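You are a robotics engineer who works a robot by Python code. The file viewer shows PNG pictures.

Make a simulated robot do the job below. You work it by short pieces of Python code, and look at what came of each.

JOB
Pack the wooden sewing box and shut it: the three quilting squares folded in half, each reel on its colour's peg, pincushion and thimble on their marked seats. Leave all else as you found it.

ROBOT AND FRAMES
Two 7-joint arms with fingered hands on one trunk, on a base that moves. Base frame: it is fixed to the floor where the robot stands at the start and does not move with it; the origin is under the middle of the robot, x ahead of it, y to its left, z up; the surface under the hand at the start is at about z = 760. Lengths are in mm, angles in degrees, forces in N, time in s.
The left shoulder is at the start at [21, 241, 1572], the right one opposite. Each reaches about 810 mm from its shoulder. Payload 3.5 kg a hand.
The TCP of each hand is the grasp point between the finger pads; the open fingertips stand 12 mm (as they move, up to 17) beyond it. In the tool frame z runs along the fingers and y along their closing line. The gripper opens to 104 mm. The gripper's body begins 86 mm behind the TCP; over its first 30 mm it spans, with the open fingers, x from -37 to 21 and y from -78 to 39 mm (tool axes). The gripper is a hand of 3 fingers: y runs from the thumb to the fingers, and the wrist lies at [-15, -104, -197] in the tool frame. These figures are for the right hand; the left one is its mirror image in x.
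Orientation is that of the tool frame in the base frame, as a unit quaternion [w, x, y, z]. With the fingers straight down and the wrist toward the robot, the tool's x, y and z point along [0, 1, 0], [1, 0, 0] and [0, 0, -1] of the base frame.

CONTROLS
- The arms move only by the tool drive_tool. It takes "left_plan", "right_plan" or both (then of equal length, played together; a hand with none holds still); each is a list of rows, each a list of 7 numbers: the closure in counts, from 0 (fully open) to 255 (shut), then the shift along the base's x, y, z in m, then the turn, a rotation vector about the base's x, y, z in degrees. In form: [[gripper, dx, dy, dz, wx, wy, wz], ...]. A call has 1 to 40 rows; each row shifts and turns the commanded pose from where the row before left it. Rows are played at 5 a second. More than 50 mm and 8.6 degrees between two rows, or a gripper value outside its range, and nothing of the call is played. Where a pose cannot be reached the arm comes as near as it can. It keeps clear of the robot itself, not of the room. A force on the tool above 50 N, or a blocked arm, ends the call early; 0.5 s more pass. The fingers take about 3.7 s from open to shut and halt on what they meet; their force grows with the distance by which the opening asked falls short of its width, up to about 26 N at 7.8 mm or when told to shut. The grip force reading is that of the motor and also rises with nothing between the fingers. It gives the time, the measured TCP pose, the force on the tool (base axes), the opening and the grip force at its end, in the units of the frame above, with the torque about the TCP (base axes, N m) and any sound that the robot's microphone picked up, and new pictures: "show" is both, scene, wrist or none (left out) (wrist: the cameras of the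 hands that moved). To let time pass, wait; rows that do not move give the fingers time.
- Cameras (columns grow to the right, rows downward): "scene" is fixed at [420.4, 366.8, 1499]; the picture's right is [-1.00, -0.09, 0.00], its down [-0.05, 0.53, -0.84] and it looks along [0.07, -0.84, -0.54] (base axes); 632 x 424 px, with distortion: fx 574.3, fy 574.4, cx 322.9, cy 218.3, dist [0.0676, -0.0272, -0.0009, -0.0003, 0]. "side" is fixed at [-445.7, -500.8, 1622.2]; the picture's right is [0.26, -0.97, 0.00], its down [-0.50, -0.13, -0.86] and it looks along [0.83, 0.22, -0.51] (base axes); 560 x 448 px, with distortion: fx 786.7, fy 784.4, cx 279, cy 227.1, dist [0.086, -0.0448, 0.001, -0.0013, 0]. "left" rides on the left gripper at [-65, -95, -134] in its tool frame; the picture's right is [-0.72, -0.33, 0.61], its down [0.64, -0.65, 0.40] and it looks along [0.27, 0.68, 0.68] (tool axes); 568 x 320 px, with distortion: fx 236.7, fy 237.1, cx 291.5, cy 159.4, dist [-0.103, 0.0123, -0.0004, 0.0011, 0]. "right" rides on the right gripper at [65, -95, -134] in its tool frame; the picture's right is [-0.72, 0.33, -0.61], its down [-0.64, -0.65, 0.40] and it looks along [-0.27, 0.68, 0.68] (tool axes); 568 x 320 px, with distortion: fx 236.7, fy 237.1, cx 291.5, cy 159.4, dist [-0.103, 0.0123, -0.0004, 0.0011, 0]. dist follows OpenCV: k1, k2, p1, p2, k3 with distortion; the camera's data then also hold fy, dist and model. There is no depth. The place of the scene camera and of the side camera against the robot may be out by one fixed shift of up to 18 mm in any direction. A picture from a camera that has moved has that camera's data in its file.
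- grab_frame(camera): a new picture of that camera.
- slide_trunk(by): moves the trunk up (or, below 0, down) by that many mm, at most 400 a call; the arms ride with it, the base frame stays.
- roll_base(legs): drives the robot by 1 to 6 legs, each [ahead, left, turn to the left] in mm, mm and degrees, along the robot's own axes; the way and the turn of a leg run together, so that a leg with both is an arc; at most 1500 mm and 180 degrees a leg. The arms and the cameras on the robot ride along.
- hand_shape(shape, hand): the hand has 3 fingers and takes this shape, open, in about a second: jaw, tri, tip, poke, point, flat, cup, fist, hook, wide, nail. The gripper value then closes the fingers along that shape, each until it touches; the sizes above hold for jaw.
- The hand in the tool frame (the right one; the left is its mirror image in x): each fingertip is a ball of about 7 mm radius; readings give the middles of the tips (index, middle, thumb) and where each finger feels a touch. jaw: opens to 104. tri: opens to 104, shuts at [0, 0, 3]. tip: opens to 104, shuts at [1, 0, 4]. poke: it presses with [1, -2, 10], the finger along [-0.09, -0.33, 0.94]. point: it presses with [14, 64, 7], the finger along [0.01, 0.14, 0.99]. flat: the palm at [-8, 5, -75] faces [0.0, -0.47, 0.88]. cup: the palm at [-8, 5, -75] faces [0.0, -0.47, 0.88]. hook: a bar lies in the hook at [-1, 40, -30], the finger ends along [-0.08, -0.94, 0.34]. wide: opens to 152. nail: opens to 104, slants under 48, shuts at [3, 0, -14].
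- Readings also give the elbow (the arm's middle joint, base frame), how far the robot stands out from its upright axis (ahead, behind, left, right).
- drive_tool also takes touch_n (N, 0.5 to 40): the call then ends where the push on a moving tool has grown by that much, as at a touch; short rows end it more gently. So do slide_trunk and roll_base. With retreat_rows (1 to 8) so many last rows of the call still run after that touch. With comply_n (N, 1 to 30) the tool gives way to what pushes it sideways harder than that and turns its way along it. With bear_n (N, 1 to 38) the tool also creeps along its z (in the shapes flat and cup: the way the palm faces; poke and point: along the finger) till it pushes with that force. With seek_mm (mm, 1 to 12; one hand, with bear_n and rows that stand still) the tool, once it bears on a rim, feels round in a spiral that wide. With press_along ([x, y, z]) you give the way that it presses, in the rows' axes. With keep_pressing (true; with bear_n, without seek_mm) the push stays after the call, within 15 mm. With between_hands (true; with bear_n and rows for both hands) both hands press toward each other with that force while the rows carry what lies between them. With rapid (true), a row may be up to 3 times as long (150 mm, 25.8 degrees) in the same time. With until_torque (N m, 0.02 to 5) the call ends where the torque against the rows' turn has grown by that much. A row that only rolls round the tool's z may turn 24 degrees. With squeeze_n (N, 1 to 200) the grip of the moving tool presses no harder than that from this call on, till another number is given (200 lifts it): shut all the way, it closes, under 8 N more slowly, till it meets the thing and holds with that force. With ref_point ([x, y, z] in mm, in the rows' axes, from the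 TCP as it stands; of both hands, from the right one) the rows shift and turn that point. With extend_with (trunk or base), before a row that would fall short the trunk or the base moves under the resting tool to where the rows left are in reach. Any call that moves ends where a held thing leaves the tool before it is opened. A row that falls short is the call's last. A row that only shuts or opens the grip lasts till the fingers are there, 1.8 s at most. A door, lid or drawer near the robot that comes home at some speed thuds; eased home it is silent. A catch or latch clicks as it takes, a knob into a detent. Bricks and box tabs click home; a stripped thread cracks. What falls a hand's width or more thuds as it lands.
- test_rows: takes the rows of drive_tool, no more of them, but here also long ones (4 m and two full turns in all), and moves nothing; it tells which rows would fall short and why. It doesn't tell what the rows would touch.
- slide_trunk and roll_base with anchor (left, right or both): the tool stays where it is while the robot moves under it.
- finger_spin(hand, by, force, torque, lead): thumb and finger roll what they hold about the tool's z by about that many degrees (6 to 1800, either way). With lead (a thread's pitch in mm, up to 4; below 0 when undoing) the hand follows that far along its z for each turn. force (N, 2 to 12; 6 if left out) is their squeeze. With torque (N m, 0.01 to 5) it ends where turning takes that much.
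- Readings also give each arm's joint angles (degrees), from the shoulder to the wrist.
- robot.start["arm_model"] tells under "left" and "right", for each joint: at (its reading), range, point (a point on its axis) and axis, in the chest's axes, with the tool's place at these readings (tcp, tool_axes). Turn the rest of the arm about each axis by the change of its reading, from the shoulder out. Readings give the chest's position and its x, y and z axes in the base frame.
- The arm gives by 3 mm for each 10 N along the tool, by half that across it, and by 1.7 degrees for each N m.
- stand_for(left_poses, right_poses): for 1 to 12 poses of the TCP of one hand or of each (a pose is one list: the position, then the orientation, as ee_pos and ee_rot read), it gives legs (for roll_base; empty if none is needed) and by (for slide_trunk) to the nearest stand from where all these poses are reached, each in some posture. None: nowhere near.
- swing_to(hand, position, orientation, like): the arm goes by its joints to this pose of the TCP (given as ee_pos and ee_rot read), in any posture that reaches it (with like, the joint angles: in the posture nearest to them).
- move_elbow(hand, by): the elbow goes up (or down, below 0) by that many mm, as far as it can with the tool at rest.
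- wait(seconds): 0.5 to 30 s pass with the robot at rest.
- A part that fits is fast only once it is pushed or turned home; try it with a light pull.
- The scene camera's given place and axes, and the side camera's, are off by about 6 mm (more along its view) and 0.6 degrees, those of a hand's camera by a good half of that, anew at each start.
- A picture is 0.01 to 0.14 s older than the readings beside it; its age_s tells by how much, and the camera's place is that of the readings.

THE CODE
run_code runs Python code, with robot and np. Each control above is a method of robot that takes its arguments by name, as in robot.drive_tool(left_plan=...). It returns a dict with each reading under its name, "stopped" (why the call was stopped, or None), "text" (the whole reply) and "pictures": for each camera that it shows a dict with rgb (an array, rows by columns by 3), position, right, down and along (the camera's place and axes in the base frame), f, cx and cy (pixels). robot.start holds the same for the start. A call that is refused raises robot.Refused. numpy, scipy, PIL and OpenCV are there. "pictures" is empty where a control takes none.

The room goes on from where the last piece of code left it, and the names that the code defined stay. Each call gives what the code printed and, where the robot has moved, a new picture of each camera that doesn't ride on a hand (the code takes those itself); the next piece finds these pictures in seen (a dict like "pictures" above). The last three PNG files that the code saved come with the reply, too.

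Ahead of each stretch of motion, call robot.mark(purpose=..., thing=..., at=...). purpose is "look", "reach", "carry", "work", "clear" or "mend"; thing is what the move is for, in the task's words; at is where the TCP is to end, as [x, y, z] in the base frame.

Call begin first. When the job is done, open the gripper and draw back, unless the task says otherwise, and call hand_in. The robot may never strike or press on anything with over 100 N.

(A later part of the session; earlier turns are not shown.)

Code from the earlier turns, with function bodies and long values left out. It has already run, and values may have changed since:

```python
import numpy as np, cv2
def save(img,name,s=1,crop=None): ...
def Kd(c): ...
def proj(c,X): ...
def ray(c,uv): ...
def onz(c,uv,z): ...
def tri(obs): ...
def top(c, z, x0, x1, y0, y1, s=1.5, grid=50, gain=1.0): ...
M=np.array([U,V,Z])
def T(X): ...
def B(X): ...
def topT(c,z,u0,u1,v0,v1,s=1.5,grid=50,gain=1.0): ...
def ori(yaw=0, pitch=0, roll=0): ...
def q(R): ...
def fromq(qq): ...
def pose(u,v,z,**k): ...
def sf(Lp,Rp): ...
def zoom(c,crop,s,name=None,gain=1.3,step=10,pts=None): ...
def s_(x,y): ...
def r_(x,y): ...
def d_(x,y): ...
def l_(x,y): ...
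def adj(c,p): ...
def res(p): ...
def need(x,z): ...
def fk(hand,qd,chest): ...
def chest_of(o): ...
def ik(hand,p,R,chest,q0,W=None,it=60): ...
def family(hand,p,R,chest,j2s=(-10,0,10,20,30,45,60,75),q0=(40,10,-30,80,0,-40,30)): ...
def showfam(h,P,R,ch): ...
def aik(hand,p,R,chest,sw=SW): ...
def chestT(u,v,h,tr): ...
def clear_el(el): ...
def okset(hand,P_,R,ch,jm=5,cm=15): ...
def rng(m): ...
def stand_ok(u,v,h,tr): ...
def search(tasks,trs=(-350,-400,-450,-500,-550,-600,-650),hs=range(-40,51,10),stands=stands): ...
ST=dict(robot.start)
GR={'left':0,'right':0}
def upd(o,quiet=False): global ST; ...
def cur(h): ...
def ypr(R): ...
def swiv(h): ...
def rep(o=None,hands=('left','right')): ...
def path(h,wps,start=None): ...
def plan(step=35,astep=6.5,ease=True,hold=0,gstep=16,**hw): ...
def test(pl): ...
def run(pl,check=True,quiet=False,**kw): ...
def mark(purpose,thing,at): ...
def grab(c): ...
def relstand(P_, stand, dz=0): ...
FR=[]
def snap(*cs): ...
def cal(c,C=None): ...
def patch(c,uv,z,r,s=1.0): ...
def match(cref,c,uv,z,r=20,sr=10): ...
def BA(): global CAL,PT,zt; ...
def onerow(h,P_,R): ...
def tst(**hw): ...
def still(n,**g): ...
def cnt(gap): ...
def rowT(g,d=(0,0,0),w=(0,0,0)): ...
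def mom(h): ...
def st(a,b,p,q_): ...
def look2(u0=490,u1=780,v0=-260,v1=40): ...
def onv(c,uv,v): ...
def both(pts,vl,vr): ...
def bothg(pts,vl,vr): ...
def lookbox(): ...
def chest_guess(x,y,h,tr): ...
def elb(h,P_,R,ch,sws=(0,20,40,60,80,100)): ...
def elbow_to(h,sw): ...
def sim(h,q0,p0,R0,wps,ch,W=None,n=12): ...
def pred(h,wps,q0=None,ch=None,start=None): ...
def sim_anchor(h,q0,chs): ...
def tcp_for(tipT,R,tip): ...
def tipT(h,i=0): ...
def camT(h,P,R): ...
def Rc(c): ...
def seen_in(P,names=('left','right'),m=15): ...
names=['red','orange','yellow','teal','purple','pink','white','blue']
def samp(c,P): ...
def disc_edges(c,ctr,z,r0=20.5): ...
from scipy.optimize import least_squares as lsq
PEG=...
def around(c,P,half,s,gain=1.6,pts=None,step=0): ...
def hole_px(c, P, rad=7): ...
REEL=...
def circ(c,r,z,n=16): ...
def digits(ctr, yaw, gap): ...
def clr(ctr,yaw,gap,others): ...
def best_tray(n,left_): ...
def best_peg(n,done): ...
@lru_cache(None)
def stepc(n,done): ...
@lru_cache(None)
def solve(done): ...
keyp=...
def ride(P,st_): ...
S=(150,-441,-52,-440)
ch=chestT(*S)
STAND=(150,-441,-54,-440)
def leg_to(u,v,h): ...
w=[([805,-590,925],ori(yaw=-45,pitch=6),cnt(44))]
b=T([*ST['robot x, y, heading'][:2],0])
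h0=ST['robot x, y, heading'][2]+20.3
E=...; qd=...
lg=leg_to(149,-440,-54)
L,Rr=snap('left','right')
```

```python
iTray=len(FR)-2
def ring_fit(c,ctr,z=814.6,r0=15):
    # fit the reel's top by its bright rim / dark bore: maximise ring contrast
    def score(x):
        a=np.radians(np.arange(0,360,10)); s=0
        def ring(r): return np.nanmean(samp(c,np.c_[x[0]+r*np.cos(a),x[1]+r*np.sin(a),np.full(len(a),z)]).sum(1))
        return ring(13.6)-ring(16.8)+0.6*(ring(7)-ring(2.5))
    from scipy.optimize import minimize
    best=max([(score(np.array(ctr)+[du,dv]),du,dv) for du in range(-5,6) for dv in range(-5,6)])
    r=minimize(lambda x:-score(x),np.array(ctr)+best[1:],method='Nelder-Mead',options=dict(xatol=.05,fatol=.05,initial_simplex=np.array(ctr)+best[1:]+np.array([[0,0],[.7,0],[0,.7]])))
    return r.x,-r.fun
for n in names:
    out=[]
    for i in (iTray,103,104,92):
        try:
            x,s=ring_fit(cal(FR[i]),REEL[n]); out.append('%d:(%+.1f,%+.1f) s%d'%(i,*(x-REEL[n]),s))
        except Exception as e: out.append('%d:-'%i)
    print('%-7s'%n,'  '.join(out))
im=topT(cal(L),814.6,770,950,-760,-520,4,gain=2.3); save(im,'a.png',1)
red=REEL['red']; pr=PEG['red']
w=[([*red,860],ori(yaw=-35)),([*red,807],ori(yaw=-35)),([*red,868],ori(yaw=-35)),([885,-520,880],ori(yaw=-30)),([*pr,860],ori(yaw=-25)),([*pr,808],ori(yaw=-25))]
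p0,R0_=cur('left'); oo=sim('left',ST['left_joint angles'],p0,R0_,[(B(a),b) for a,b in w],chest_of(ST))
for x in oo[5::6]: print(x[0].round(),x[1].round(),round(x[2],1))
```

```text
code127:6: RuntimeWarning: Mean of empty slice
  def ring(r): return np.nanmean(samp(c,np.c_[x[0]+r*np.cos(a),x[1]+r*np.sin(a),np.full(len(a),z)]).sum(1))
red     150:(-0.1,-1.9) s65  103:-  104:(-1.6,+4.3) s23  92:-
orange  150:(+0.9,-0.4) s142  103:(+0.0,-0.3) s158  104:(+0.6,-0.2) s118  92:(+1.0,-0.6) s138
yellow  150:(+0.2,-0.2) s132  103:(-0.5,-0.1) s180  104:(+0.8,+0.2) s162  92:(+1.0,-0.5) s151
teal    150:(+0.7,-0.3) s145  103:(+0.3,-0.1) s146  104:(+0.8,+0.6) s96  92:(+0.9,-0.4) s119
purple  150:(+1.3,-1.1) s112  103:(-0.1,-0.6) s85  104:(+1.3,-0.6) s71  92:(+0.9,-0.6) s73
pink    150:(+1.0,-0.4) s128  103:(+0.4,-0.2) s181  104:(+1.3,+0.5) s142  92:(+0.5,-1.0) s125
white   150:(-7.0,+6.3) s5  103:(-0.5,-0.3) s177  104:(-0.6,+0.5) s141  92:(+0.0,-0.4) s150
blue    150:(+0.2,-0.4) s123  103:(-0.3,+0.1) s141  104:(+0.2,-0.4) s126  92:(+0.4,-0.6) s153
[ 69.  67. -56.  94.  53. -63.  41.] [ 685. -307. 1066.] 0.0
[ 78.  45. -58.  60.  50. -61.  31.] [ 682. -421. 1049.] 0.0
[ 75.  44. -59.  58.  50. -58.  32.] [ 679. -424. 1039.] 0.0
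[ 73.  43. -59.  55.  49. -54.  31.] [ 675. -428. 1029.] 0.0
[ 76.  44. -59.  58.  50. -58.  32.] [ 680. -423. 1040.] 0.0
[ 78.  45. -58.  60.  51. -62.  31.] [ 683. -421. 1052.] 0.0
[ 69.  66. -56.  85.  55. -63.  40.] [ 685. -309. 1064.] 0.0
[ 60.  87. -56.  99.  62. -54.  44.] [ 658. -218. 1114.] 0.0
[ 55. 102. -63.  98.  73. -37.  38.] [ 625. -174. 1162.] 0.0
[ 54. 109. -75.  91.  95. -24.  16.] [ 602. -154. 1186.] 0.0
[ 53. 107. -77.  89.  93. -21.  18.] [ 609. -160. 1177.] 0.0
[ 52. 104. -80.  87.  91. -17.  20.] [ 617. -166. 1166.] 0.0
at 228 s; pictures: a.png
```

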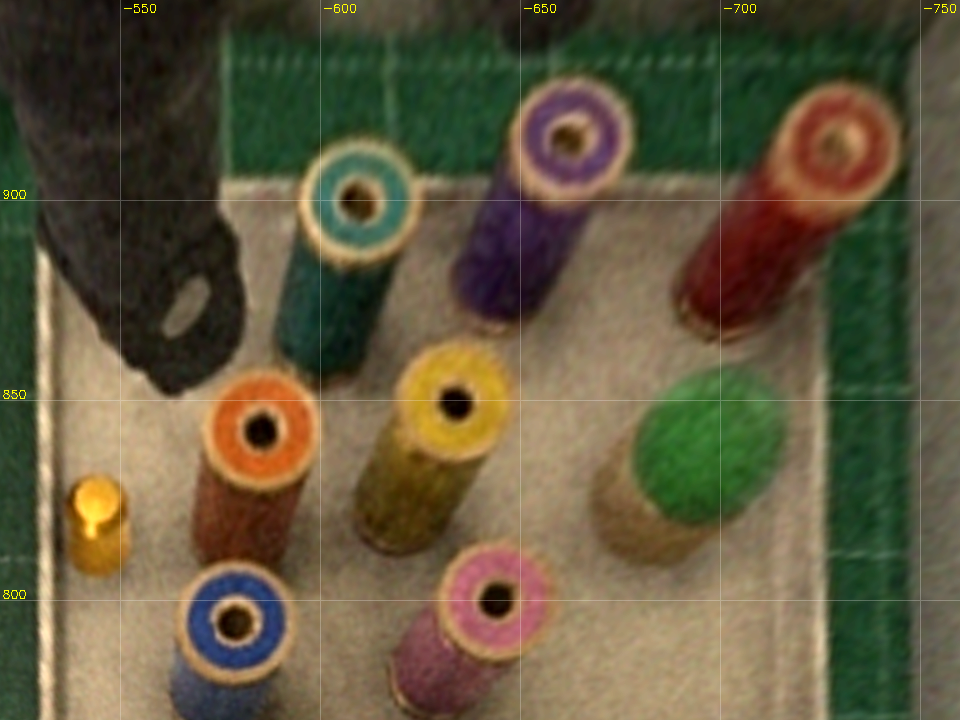

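```python
REEL={'blue':[794.3,-578.9],'orange':[842.3,-585.3],'yellow':[849.5,-634.0],'pink':[799.7,-644.4],'red':[913,-729.2],'purple':[914.7,-662.3],'teal':[899.3,-610.0],'white':[910.1,-555.4]}
OFF=np.array([2.0,0.9,0])
def at(xy,z,yaw,off=None):
    R=ori(yaw=yaw); o_=T(R.apply(OFF if off is None else off)); return np.array([xy[0]-o_[0],xy[1]-o_[1],z]),R
GO=cnt(43)
def grip(sq=9):
    return run(dict(left_plan=[rowT(255)]),check=False,squeeze_n=sq)
def held_centre(r=21.):
    t=np.array(ST['left_fingertips']); f_=lsq(lambda x: np.hypot(t[:,0]-x[0],t[:,1]-x[1])-x[2],[2,1,r]); return f_.x.round(1)
red=REEL['red']
w=[(*at([890,-700],868,-40),GO),(*at(red,836,-40),GO),(*at(red,810,-40),GO)]
mark('reach','red reel',w[-1][0])
o=run(plan(left=w,step=[38,22,14]))
L=snap('left'); print(ST['left_fingertips'])
o=grip(); print(ST['left_fingertips'],held_centre())
L2=snap('left')
c=cal(L2)
save(np.hstack([zoom(cal(p),(240,120,390,290),5,gain=2.6,pts=proj(cal(p),np.array(circ(red,15,814.6)+circ(red,15,770))@M)) for p in (L,L2)]),'a.png',1)
```

```text
t 230.7 stopped: None
  left [ 911.3 -729.3  809.6] ypr [-40.2  -0.   -0.1] F [0.2 0.6 1.1] gap 44.8 gf 0.0 elbow [ 675.8 -426.  1031. ] sw 62 q [ 74  43 -59  54  53 -53  24]
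  right [ 503.5 -611.3  896. ] ypr [14.2 34.9 -0.2] F [ 0.4 -0.  -0.4] gap 95.9 gf 0.1 elbow [  87.6 -706.5  838. ] sw 32 q [ 25  -1 -55 122  18 -59  -4]
  base [ 148.6 -445.1] -53.1 chest [ 190.9 -496.6 1131.1] pitch 11.3 trunk [-225.0, 529.0] out [750.0, 240.0, 500.0, 300.0]
[[-6.0, 28.6, 5.1], [10.7, 29.0, 3.4], [-0.2, -30.4, 2.6]]
t 232.7 stopped: None
  left [ 911.4 -729.4  810. ] ypr [-40.2   0.1  -0.1] F [0.2 0.6 1.2] gap 22.3 gf 6.5 elbow [ 675.8 -426.  1031. ] sw 62 q [ 74  43 -59  54  53 -53  24]
  right [ 503.5 -611.2  896. ] ypr [14.2 34.9 -0.2] F [ 0.8  0.2 -0.3] gap 95.9 gf 0.0 elbow [  87.6 -706.5  838. ] sw 32 q [ 25  -1 -55 122  18 -59  -4]
  base [ 148.6 -445.1] -53.1 chest [ 190.9 -496.5 1131.1] pitch 11.3 trunk [-225.0, 529.0] out [740.0, 240.0, 500.0, 300.0]
[[-5.6, 18.3, 4.0], [11.3, 15.0, 4.3], [0.7, -20.7, 2.6]] [-0.6 -0.9 19.8]
at 233 s; pictures: scene, side, a.png
```

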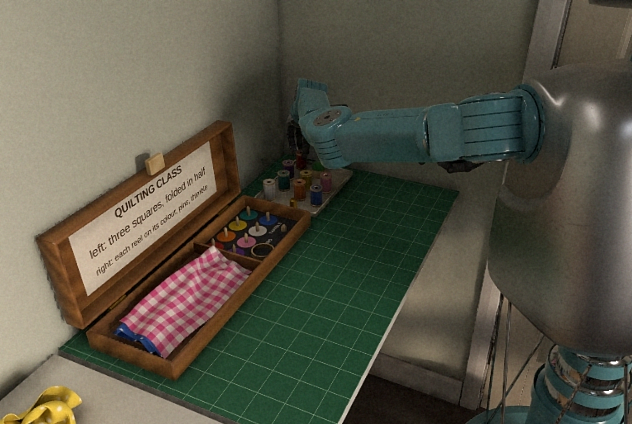

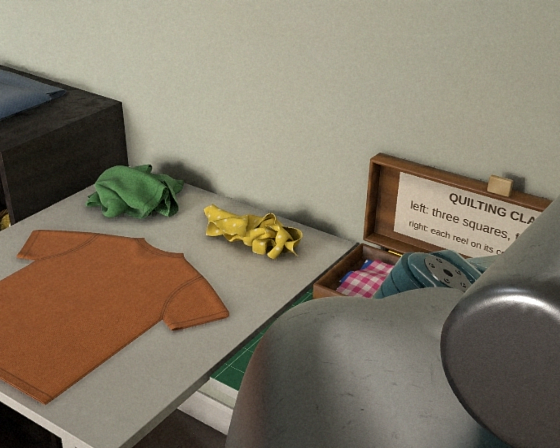

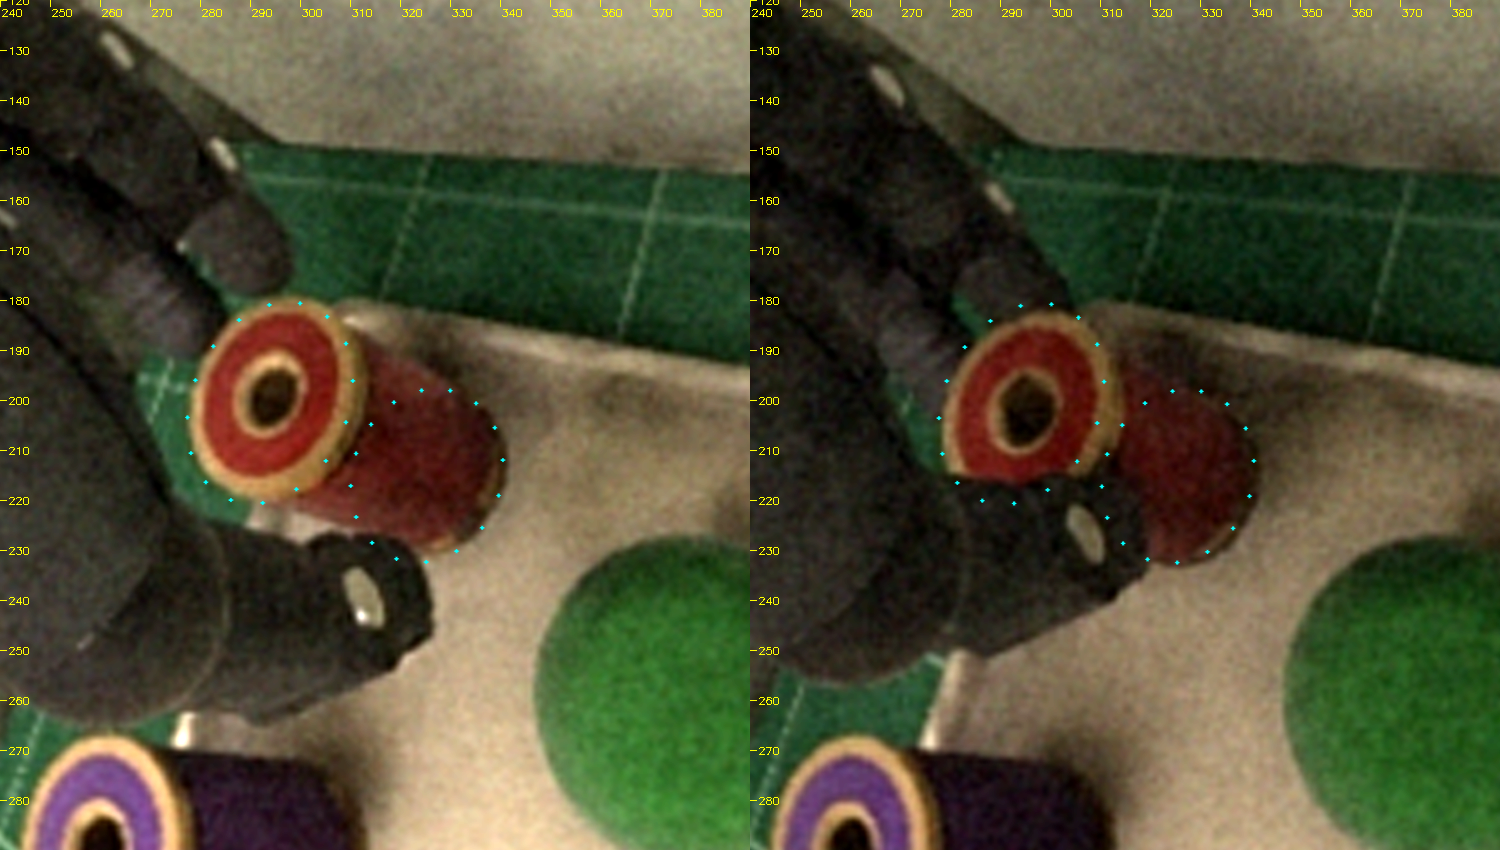

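```python
def reel_in_tool(p,zt=-4.6):
    c=cal(p); s=p['st']; P=np.array(s['left_ee_pos']); R=fromq(s['left_ee_rot'])
    g=T(P+R.apply([1.5,0,zt])); x,sc_=ring_fit(c,g[:2],z=g[2]); return R.inv().apply(B([*x,g[2]])-P).round(1),round(sc_)
print(reel_in_tool(L),reel_in_tool(L2))
off=reel_in_tool(L2)[0]*[1,1,0]
pr=PEG['red']; p0=T(cur('left')[0])
w=[(p0+[0,0,22],ori(yaw=-40)),(np.array([903,-708,866]),ori(yaw=-40)),(np.array([872,-560,882]),ori(yaw=-42)),(np.array([880,-400,878]),ori(yaw=-44)),at(pr+[-3,-3],860,-45,off),at(pr,846,-45,off)]
mark('carry','red reel',at(pr,812.5,-45,off)[0])
pl=plan(left=w,step=[16,28,42,42,30,12]); print(len(pl['left_plan']))
o=run(pl)
L=snap('left'); print(reel_in_tool(L),ST['left_fingertips'])
def show_hover(L,peg,off,name='a.png',zb=40.):
    c=cal(L); P,R=cur('left'); a=np.radians(np.arange(0,360,20))
    pts=[P+R.apply([off[0]+15*np.cos(t),off[1]+15*np.sin(t),z]) for t in a for z in (-4.6,zb)]
    pp=np.array(circ(peg,21,771.5,18)+[[*peg,z] for z in (771.5,784,796.5)])@M
    im=zoom(c,(250,150,400,290),7,gain=1.8,pts=proj(c,np.array(pts)))
    for u_ in proj(c,pp): cv2.circle(im,(int((u_[0]-250)*7),int((u_[1]-150)*7)),2,(0,255,0),-1)
    save(im,name,1)
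show_hover(L,pr,off)
save(L['rgb'],'b.png',2)
```

```text
(array([ 0.8,  1.4, -4.6]), 120) (array([ 0.3, -0.4, -4.6]), 79)
16
t 236.4 stopped: None
  left [ 912.9 -322.   846.3] ypr [-44.7  -0.1   0.1] F [0.2 0.1 0.4] gap 23.6 gf 8.7 elbow [ 608.1 -153.6 1158. ] sw 91 q [ 68 105 -85  81 126 -31 -35]
  right [ 503.5 -611.2  896. ] ypr [14.2 34.9 -0.2] F [ 0.3  0.  -0.4] gap 95.9 gf 0.1 elbow [  86.6 -706.9  839. ] sw 32 q [ 25  -1 -55 122  18 -59  -4]
  base [ 148.6 -445.1] -53.1 chest [ 190.9 -496.4 1131.5] pitch 11.2 trunk [-225.0, 529.0] out [420.0, 240.0, 740.0, 300.0]
(array([-1.1, -1.9, -4.6]), 60) [[-6.0, 17.1, 4.7], [11.3, 15.0, 4.3], [0.4, -20.3, 2.9]]
at 236 s; pictures: scene, side, a.png, b.png
```

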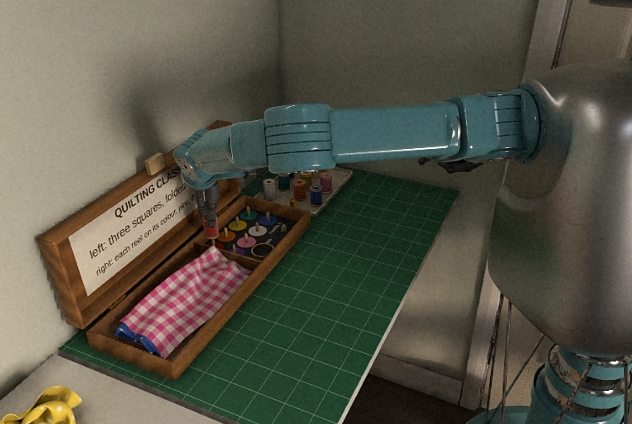

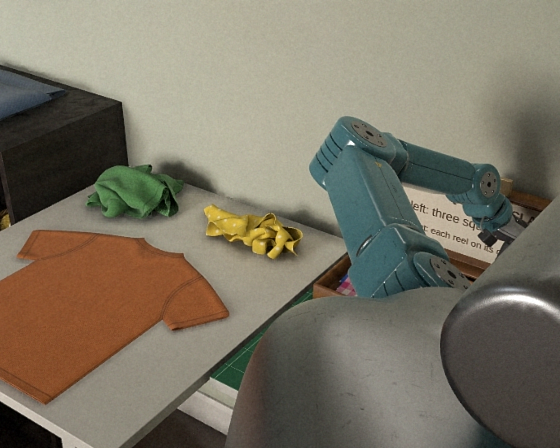

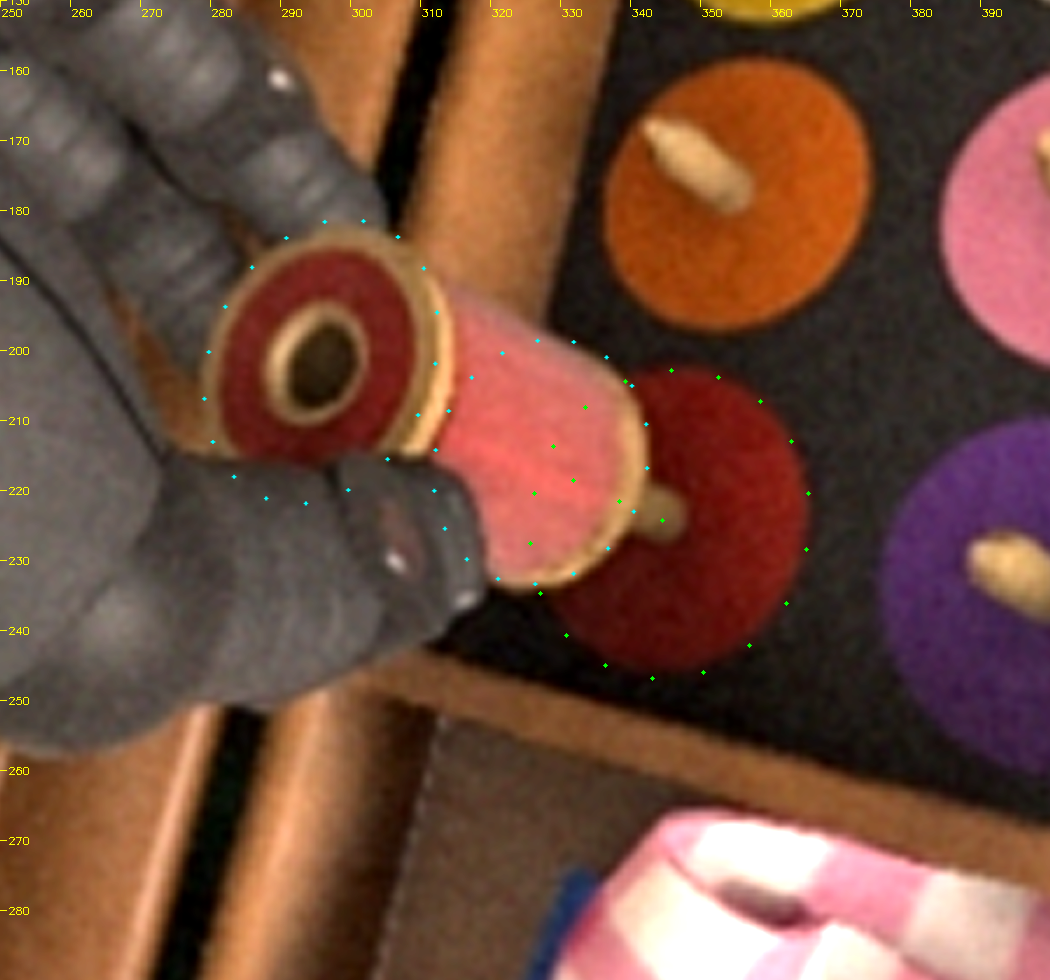

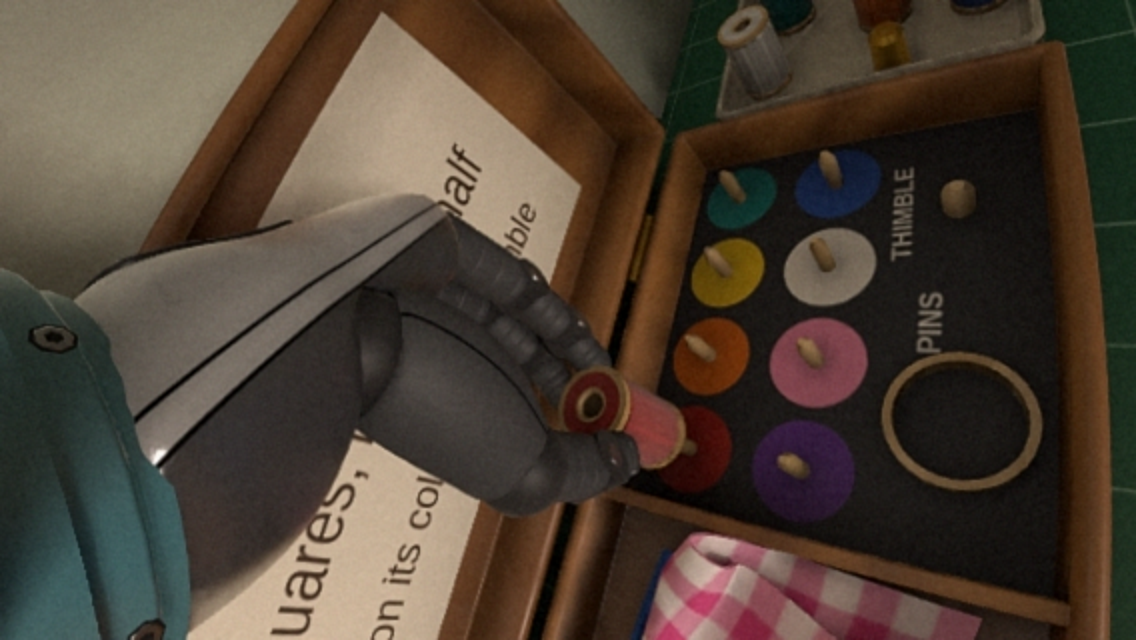

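```python
def insert(zend=812.5,dxy=(0,0),tn=4):
    p=T(cur('left')[0]); d=zend-p[2]; n=int(np.ceil(abs(d)/5))
    rows=[rowT(255,(dxy[0]/2 if i<2 else 0,dxy[1]/2 if i<2 else 0,d/n)) for i in range(n)]
    return run(dict(left_plan=rows),touch_n=tn)
o=insert()
L=snap('left'); show_hover(L,pr,off)
```

```text
t 238.2 stopped: None
  left [ 913.  -321.5  812.8] ypr [-44.7  -0.1   0.2] F [ 0.4 -0.1  0.5] gap 23.6 gf 9.3 elbow [ 616.2 -161.2 1146. ] sw 95 q [ 69 102 -92  78 132 -27 -41]
  right [ 503.5 -611.2  896. ] ypr [14.2 34.9 -0.2] F [ 0.1  0.  -0.3] gap 95.9 gf 0.1 elbow [  86.6 -706.9  839. ] sw 32 q [ 25  -1 -55 122  18 -59  -4]
  base [ 148.6 -445.1] -53.1 chest [ 190.9 -496.4 1131.5] pitch 11.2 trunk [-225.0, 529.0] out [420.0, 240.0, 740.0, 300.0]
at 238 s; pictures: scene, side, a.png
```

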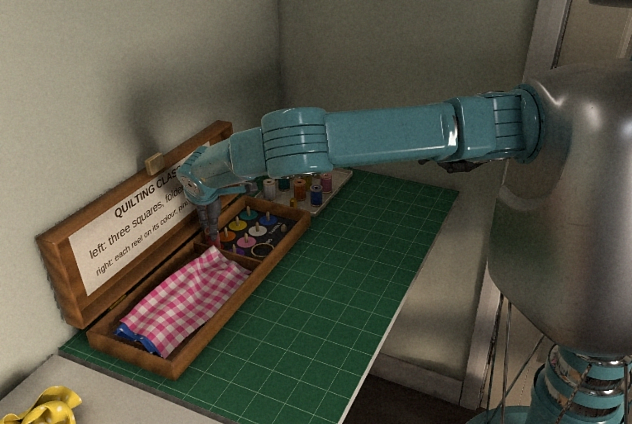

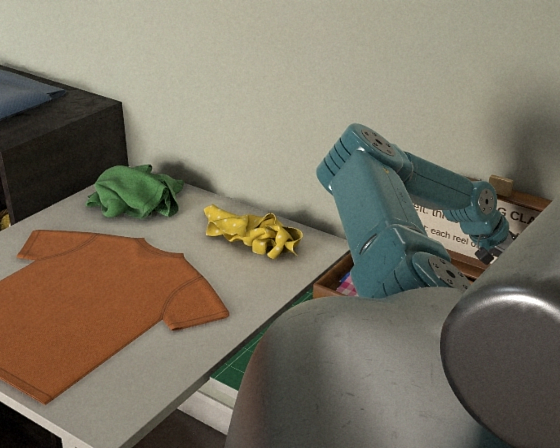

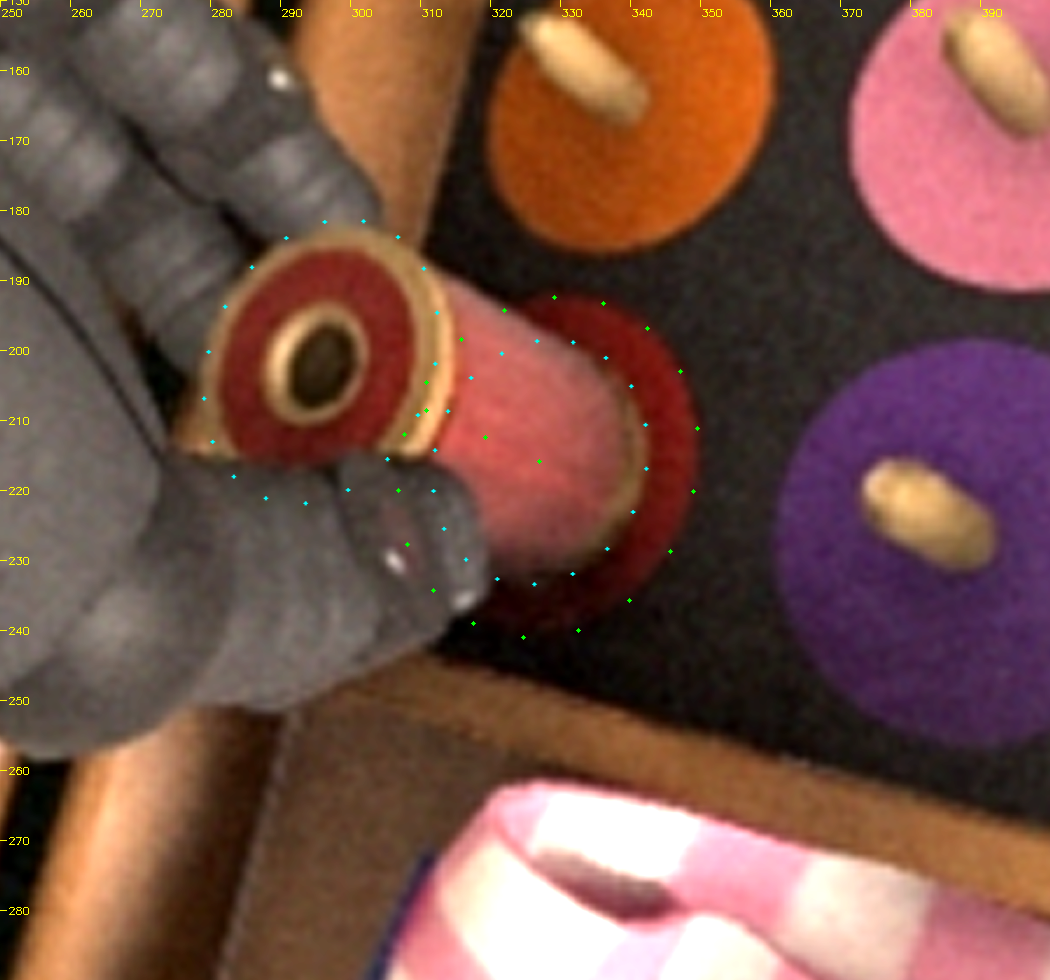

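```python
for k,ob in {'rim top right':[(107,(422.5,49)),(92,(162.5,7.5)),(103,(186.5,1.5))],'label top right':[(107,(389.5,31.5)),(92,(157.5,46.5)),(103,(181,36))],'label bottom right':[(107,(327,84)),(92,(223.5,96.5)),(103,(239.5,83))]}.items():
    X,e=tri([(cal(FR[i]),p) for i,p in ob]); print(k,T(X).round(1),np.abs(e).max().round(1))
OFF=np.array([1.0,0,0])
def release(gap=34):
    return run(dict(left_plan=[rowT(cnt(gap))]),check=False,quiet=True)
def brief(): 
    p,R=cur('left'); print('  t',ST['t'],ST['stopped'],T(p).round(1),ypr(R).round(1),'F',T(ST['left_wrist_force']).round(1),'gap',ST['left_finger_gap'],'gf',ST['left_grip_force'],'elbow',T(ST['left_elbow']).round(),'q',np.round(ST['left_joint angles']))
mark('clear','red reel',[905,-335,850])
o=release(); brief()
p0=T(cur('left')[0]); g0=GR['left']; t=REEL['teal']; yt=-12
w=[(p0+[0,0,20],ori(yaw=-45),g0),(np.array([893,-370,858]),ori(yaw=-40),cnt(38)),(np.array([872,-500,866]),ori(yaw=-25),cnt(41)),(at([t[0]-5,t[1]+12],852,yt)[0],ori(yaw=yt),cnt(41)),(*at(t,832,yt),cnt(41)),(*at(t,810,yt),cnt(41))]
mark('reach','teal reel',w[-1][0])
o=run(plan(left=w,step=[14,30,42,36,18,13]),quiet=True); brief()
L1=snap('left'); print(reel_in_tool(L1))
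o=run(dict(left_plan=[rowT(255)]),check=False,quiet=True); brief()
L2=snap('left'); print(reel_in_tool(L2),ST['left_fingertips'])
save(np.hstack([zoom(cal(p),(240,120,390,290),5,gain=2.6,pts=proj(cal(p),np.array(circ(t,15,814.6)+circ(t,15,770))@M)) for p in (L1,L2)]),'a.png',1)
```

```text
rim top right [ 972.6 -496.3  980.5] 0.5
label top right [ 980.4 -448.1  957.1] 1.1
label bottom right [ 985.9 -445.7  825.6] 1.4
  t 239.6 None [ 912.8 -321.4  812.8] [-44.7  -0.1   0.2] F [ 0.5 -0.1  0.7] gap 35.3 gf 0.1 elbow [ 616. -161. 1146.] q [ 69. 102. -92.  78. 132. -27. -41.]
  t 242.9 None [ 899.1 -611.5  810. ] [-12.2  -0.   -0.3] F [ 0.2 -0.2  0.7] gap 41.9 gf 0.0 elbow [ 679. -323. 1033.] q [ 61.  61. -55.  84.  39. -68.  65.]
(array([ 1.7, -1.1, -4.6]), 136)
  t 244.7 None [ 899.3 -611.4  809.8] [-12.2  -0.   -0.3] F [ 0.5 -0.5  1.1] gap 23.4 gf 6.7 elbow [ 679. -322. 1033.] q [ 61.  62. -55.  84.  39. -68.  65.]
(array([ 1.9, -1.8, -4.6]), 94) [[-6.2, 15.4, 3.6], [11.5, 17.0, 3.4], [-0.2, -20.9, 3.4]]
at 245 s; pictures: scene, side, a.png
```

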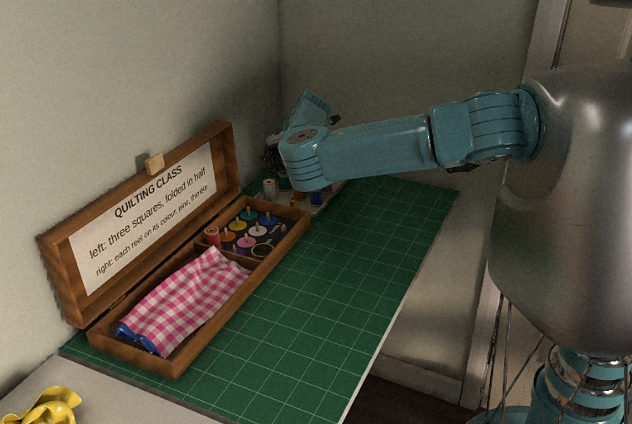

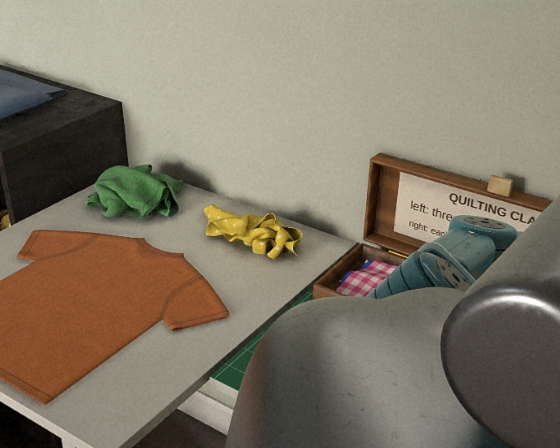

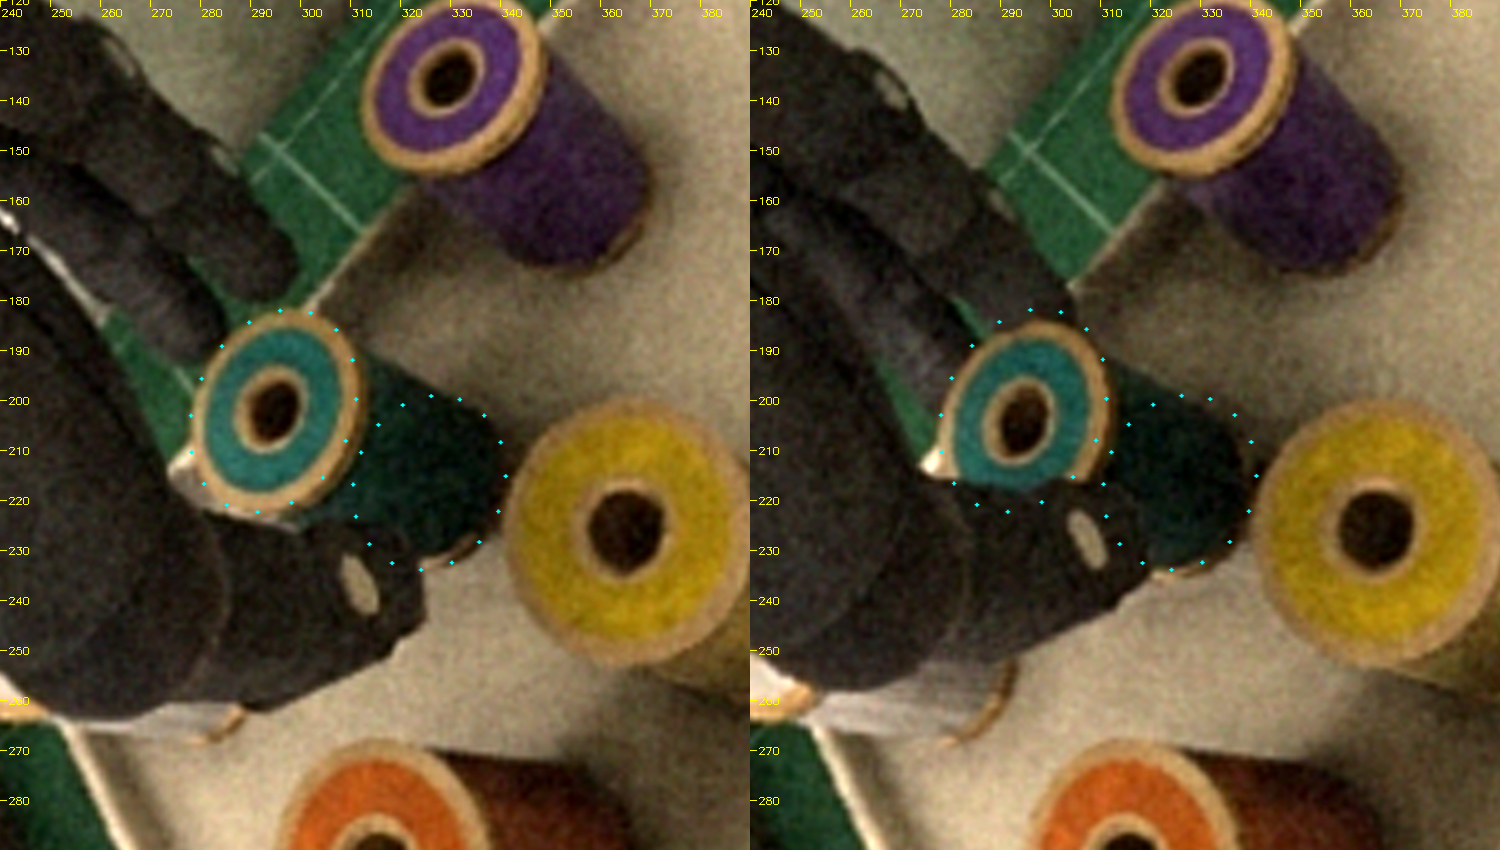

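```python
iH=[i for i,p in enumerate(FR) if p['name']=='left' and p['st'] is not None and abs(T(p['st']['left_ee_pos'])[2]-846.3)<.5][-1]
for k,ob in {'label top right':[(iH,(191.5,7)),(92,(157.5,46.5)),(103,(181,36))],'label bottom right':[(iH,(290.5,93)),(107,(327,84)),(92,(223.5,96.5)),(103,(239.5,83))],'label top right b':[(iH,(191.5,7)),(107,(389.5,31.5))]}.items():
    X,e=tri([(cal(FR[i]),p) for i,p in ob]); print(k,T(X).round(1),np.abs(e).max(1).round(1))
c=cal(FR[iH]); ln=lambda a,b:[np.array(a)+(np.array(b)-np.array(a))*t for t in np.linspace(0,1,12)]
pts=ln([948,-496,803],[972.6,-496,980])+ln([948,-488,803],[972.6,-488,980])+ln([937,-300,801],[937,-489,801])+ln([773,-489,801],[937,-489,801])
save(zoom(c,(180,0,440,260),4,gain=1.8,pts=proj(c,np.array(pts)@M)),'a.png',1)
```

```text
label top right [ 988.7 -446.5  955.5] [0.2 0.5 0.4]
label bottom right [ 983.6 -446.1  826.8] [0.3 1.3 1.  0.6]
label top right b [ 991.2 -448.1  955.9] [0.8 0.4]
at 245 s; pictures: a.png
```

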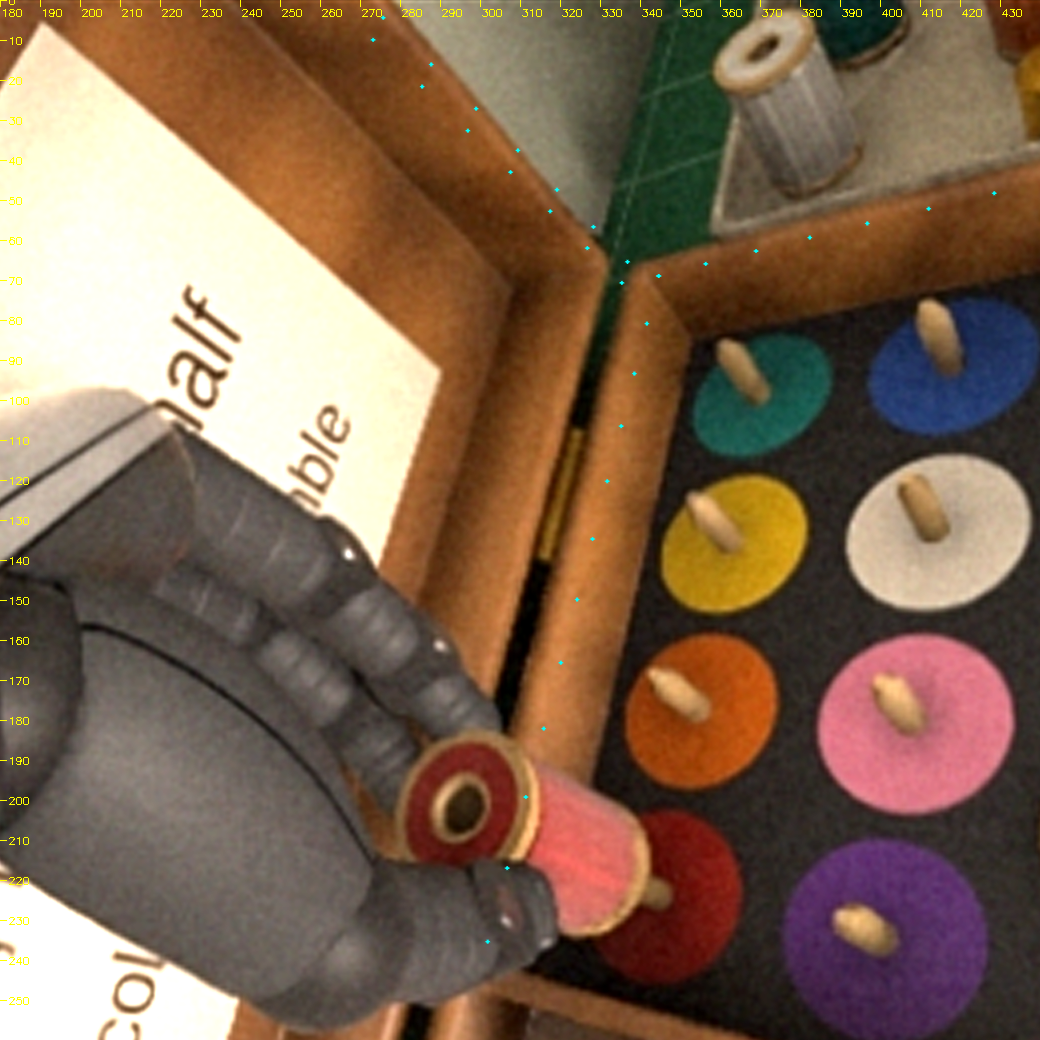

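```python
off=np.array([1.6,-1.7,0]); pg=PEG['teal']; yp=7; p0=T(cur('left')[0])
w=[(p0+[0,0,26],ori(yaw=yt)),(np.array([888,-585,868]),ori(yaw=-7)),(np.array([878,-500,872]),ori(yaw=3)),(np.array([892,-463,858]),ori(yaw=yp)),at(pg,846,yp,off)]
mark('carry','teal reel',at(pg,813.5,yp,off)[0])
o=run(plan(left=w,step=[16,26,34,26,14]),quiet=True); brief()
L=snap('left'); show_hover(L,pg,off,'a.png')
o=insert(813.5); 
L=snap('left'); show_hover(L,pg,off,'b.png')
```

```text
t 247.3 None [ 915.7 -464.5  846.2] [ 6.9 -0.2 -0. ] F [0.4 0.6 0.2] gap 20.9 gf 9.5 elbow [ 663. -230. 1094.] q [ 52.  83. -51.  95.  47. -70.  80.]
t 249.1 stopped: None
  left [ 915.9 -464.9  813.3] ypr [ 6.9 -0.2 -0. ] F [0.2 0.2 0.7] gap 21.2 gf 8.5 elbow [ 663.9 -235.3 1082. ] sw 78 q [ 49  81 -53  93  44 -67  82]
  right [ 503.5 -611.2  896. ] ypr [14.2 34.9 -0.2] F [ 0.3 -0.6 -0.3] gap 95.9 gf 0.0 elbow [  87.9 -707.4  838. ] sw 32 q [ 25  -1 -55 122  18 -59  -4]
  base [ 148.6 -445.1] -53.1 chest [ 191.  -496.5 1131. ] pitch 11.3 trunk [-225.0, 529.0] out [520.0, 240.0, 650.0, 300.0]
at 249 s; pictures: scene, side, a.png, b.png
```

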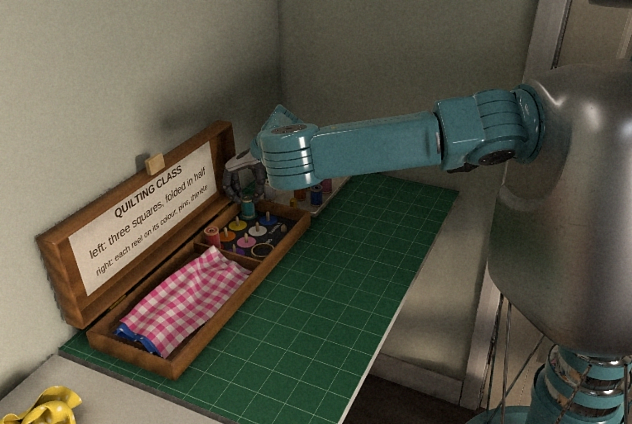

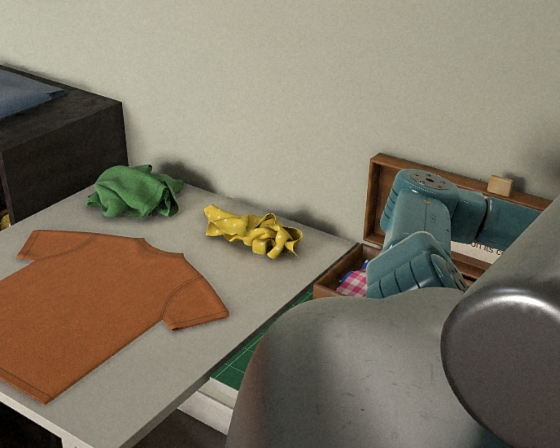

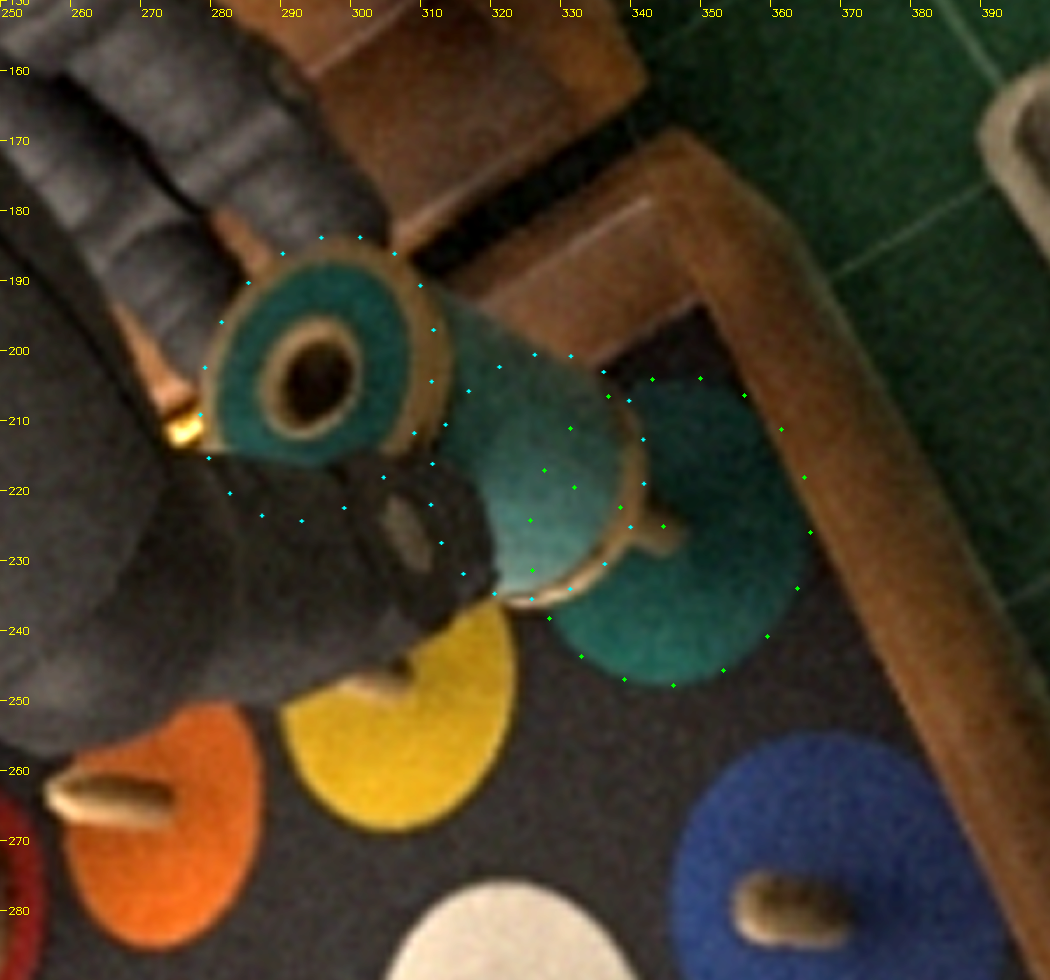

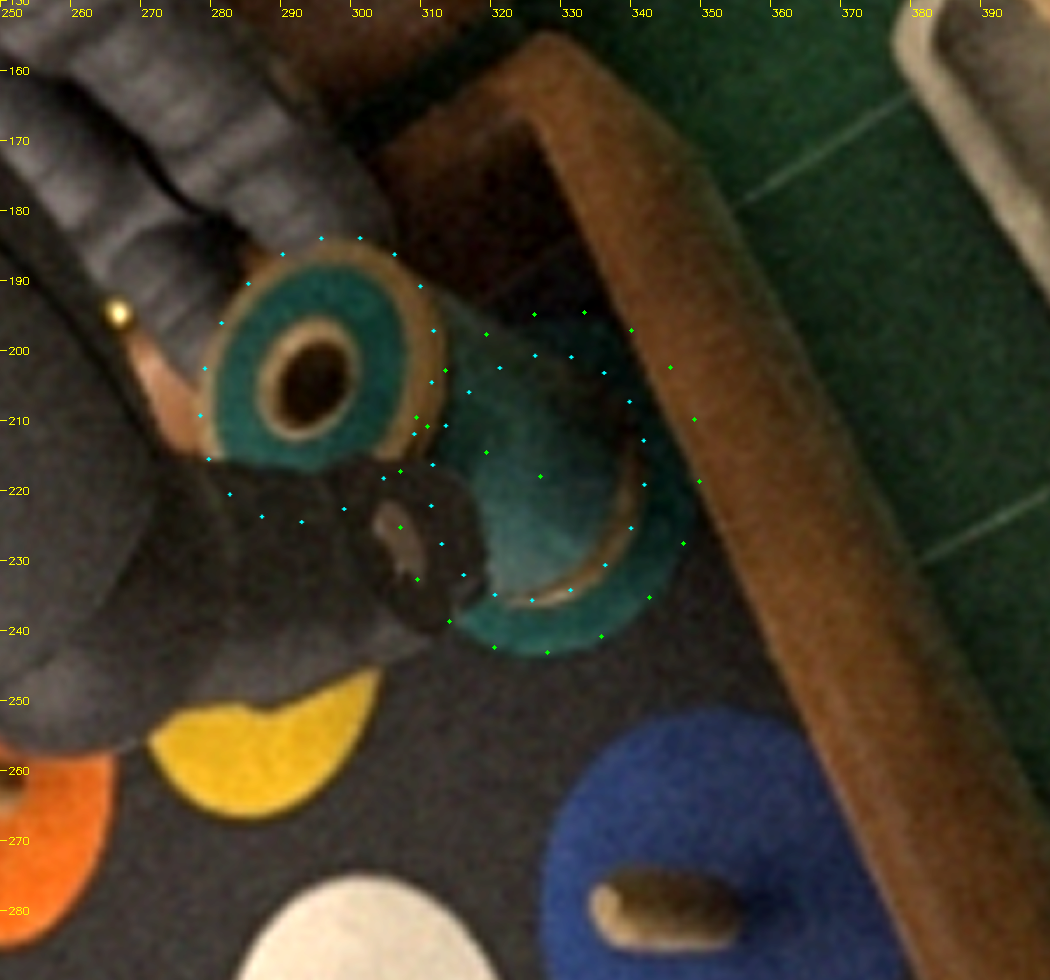

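```python
OFF=np.array([1.2,-0.8,0])
def fetch(n,yt,via,prev,gap=34,go=42,ztcp=810):
    p0=T(cur('left')[0]); y0=ypr(cur('left')[1])[0]
    mark('clear',prev,p0+[0,0,22]); release(gap); brief(); g0=GR['left']; t=REEL[n]; G=cnt(go)
    w=[(p0+[0,0,20],ori(yaw=y0),g0)]+[(np.array(P,float),ori(yaw=y),g0+(G-g0)*(i+1)/len(via)) for i,(P,y) in enumerate(via)]+[(*at(t,834,yt),G),(*at(t,ztcp,yt),G)]
    mark('reach',n+' reel',w[-1][0])
    run(plan(left=w,step=[14]+[28]+[40]*(len(via)-1)+[24,13]),quiet=True); brief()
    L1=snap('left')
    run(dict(left_plan=[rowT(255)]),check=False,quiet=True); brief()
    L2=snap('left'); a=reel_in_tool(L1); b=reel_in_tool(L2); print(a,b,ST['left_fingertips'])
    save(np.hstack([zoom(cal(p),(240,120,390,290),5,gain=2.4,pts=proj(cal(p),np.array(circ(t,15,814.6)+circ(t,15,770))@M)) for p in (L1,L2)]),'a.png',1)
    return b[0]*[1,1,0]
off=fetch('yellow',-35,[([888,-466,850],5),([862,-540,858],-14),([850,-615,852],-32)],'teal reel',gap=32)
```

```text
t 250.3 None [ 915.9 -464.9  813.3] [ 6.9 -0.2 -0. ] F [0.1 0.1 0.1] gap 32.6 gf 0.2 elbow [ 664. -235. 1082.] q [ 49.  81. -53.  93.  44. -67.  82.]
  t 253.3 None [ 849.8 -635.4  809.6] [-34.8   0.1  -0. ] F [0.6 0.4 0.7] gap 40.7 gf 0.0 elbow [ 677. -302. 1039.] q [ 58.  65. -55.  93.  46. -58.  50.]
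  t 254.9 None [ 849.6 -635.3  810. ] [-34.8   0.1  -0. ] F [0.8 0.4 0.6] gap 20.9 gf 6.5 elbow [ 677. -302. 1039.] q [ 58.  65. -55.  93.  46. -59.  50.]
(array([ 1.7, -2.1, -4.6]), 104) (array([ 0.9, -1.1, -4.6]), 105) [[-5.7, 16.4, 4.1], [12.0, 16.1, 3.9], [0.1, -20.5, 2.3]]
at 255 s; pictures: scene, side, a.png
```

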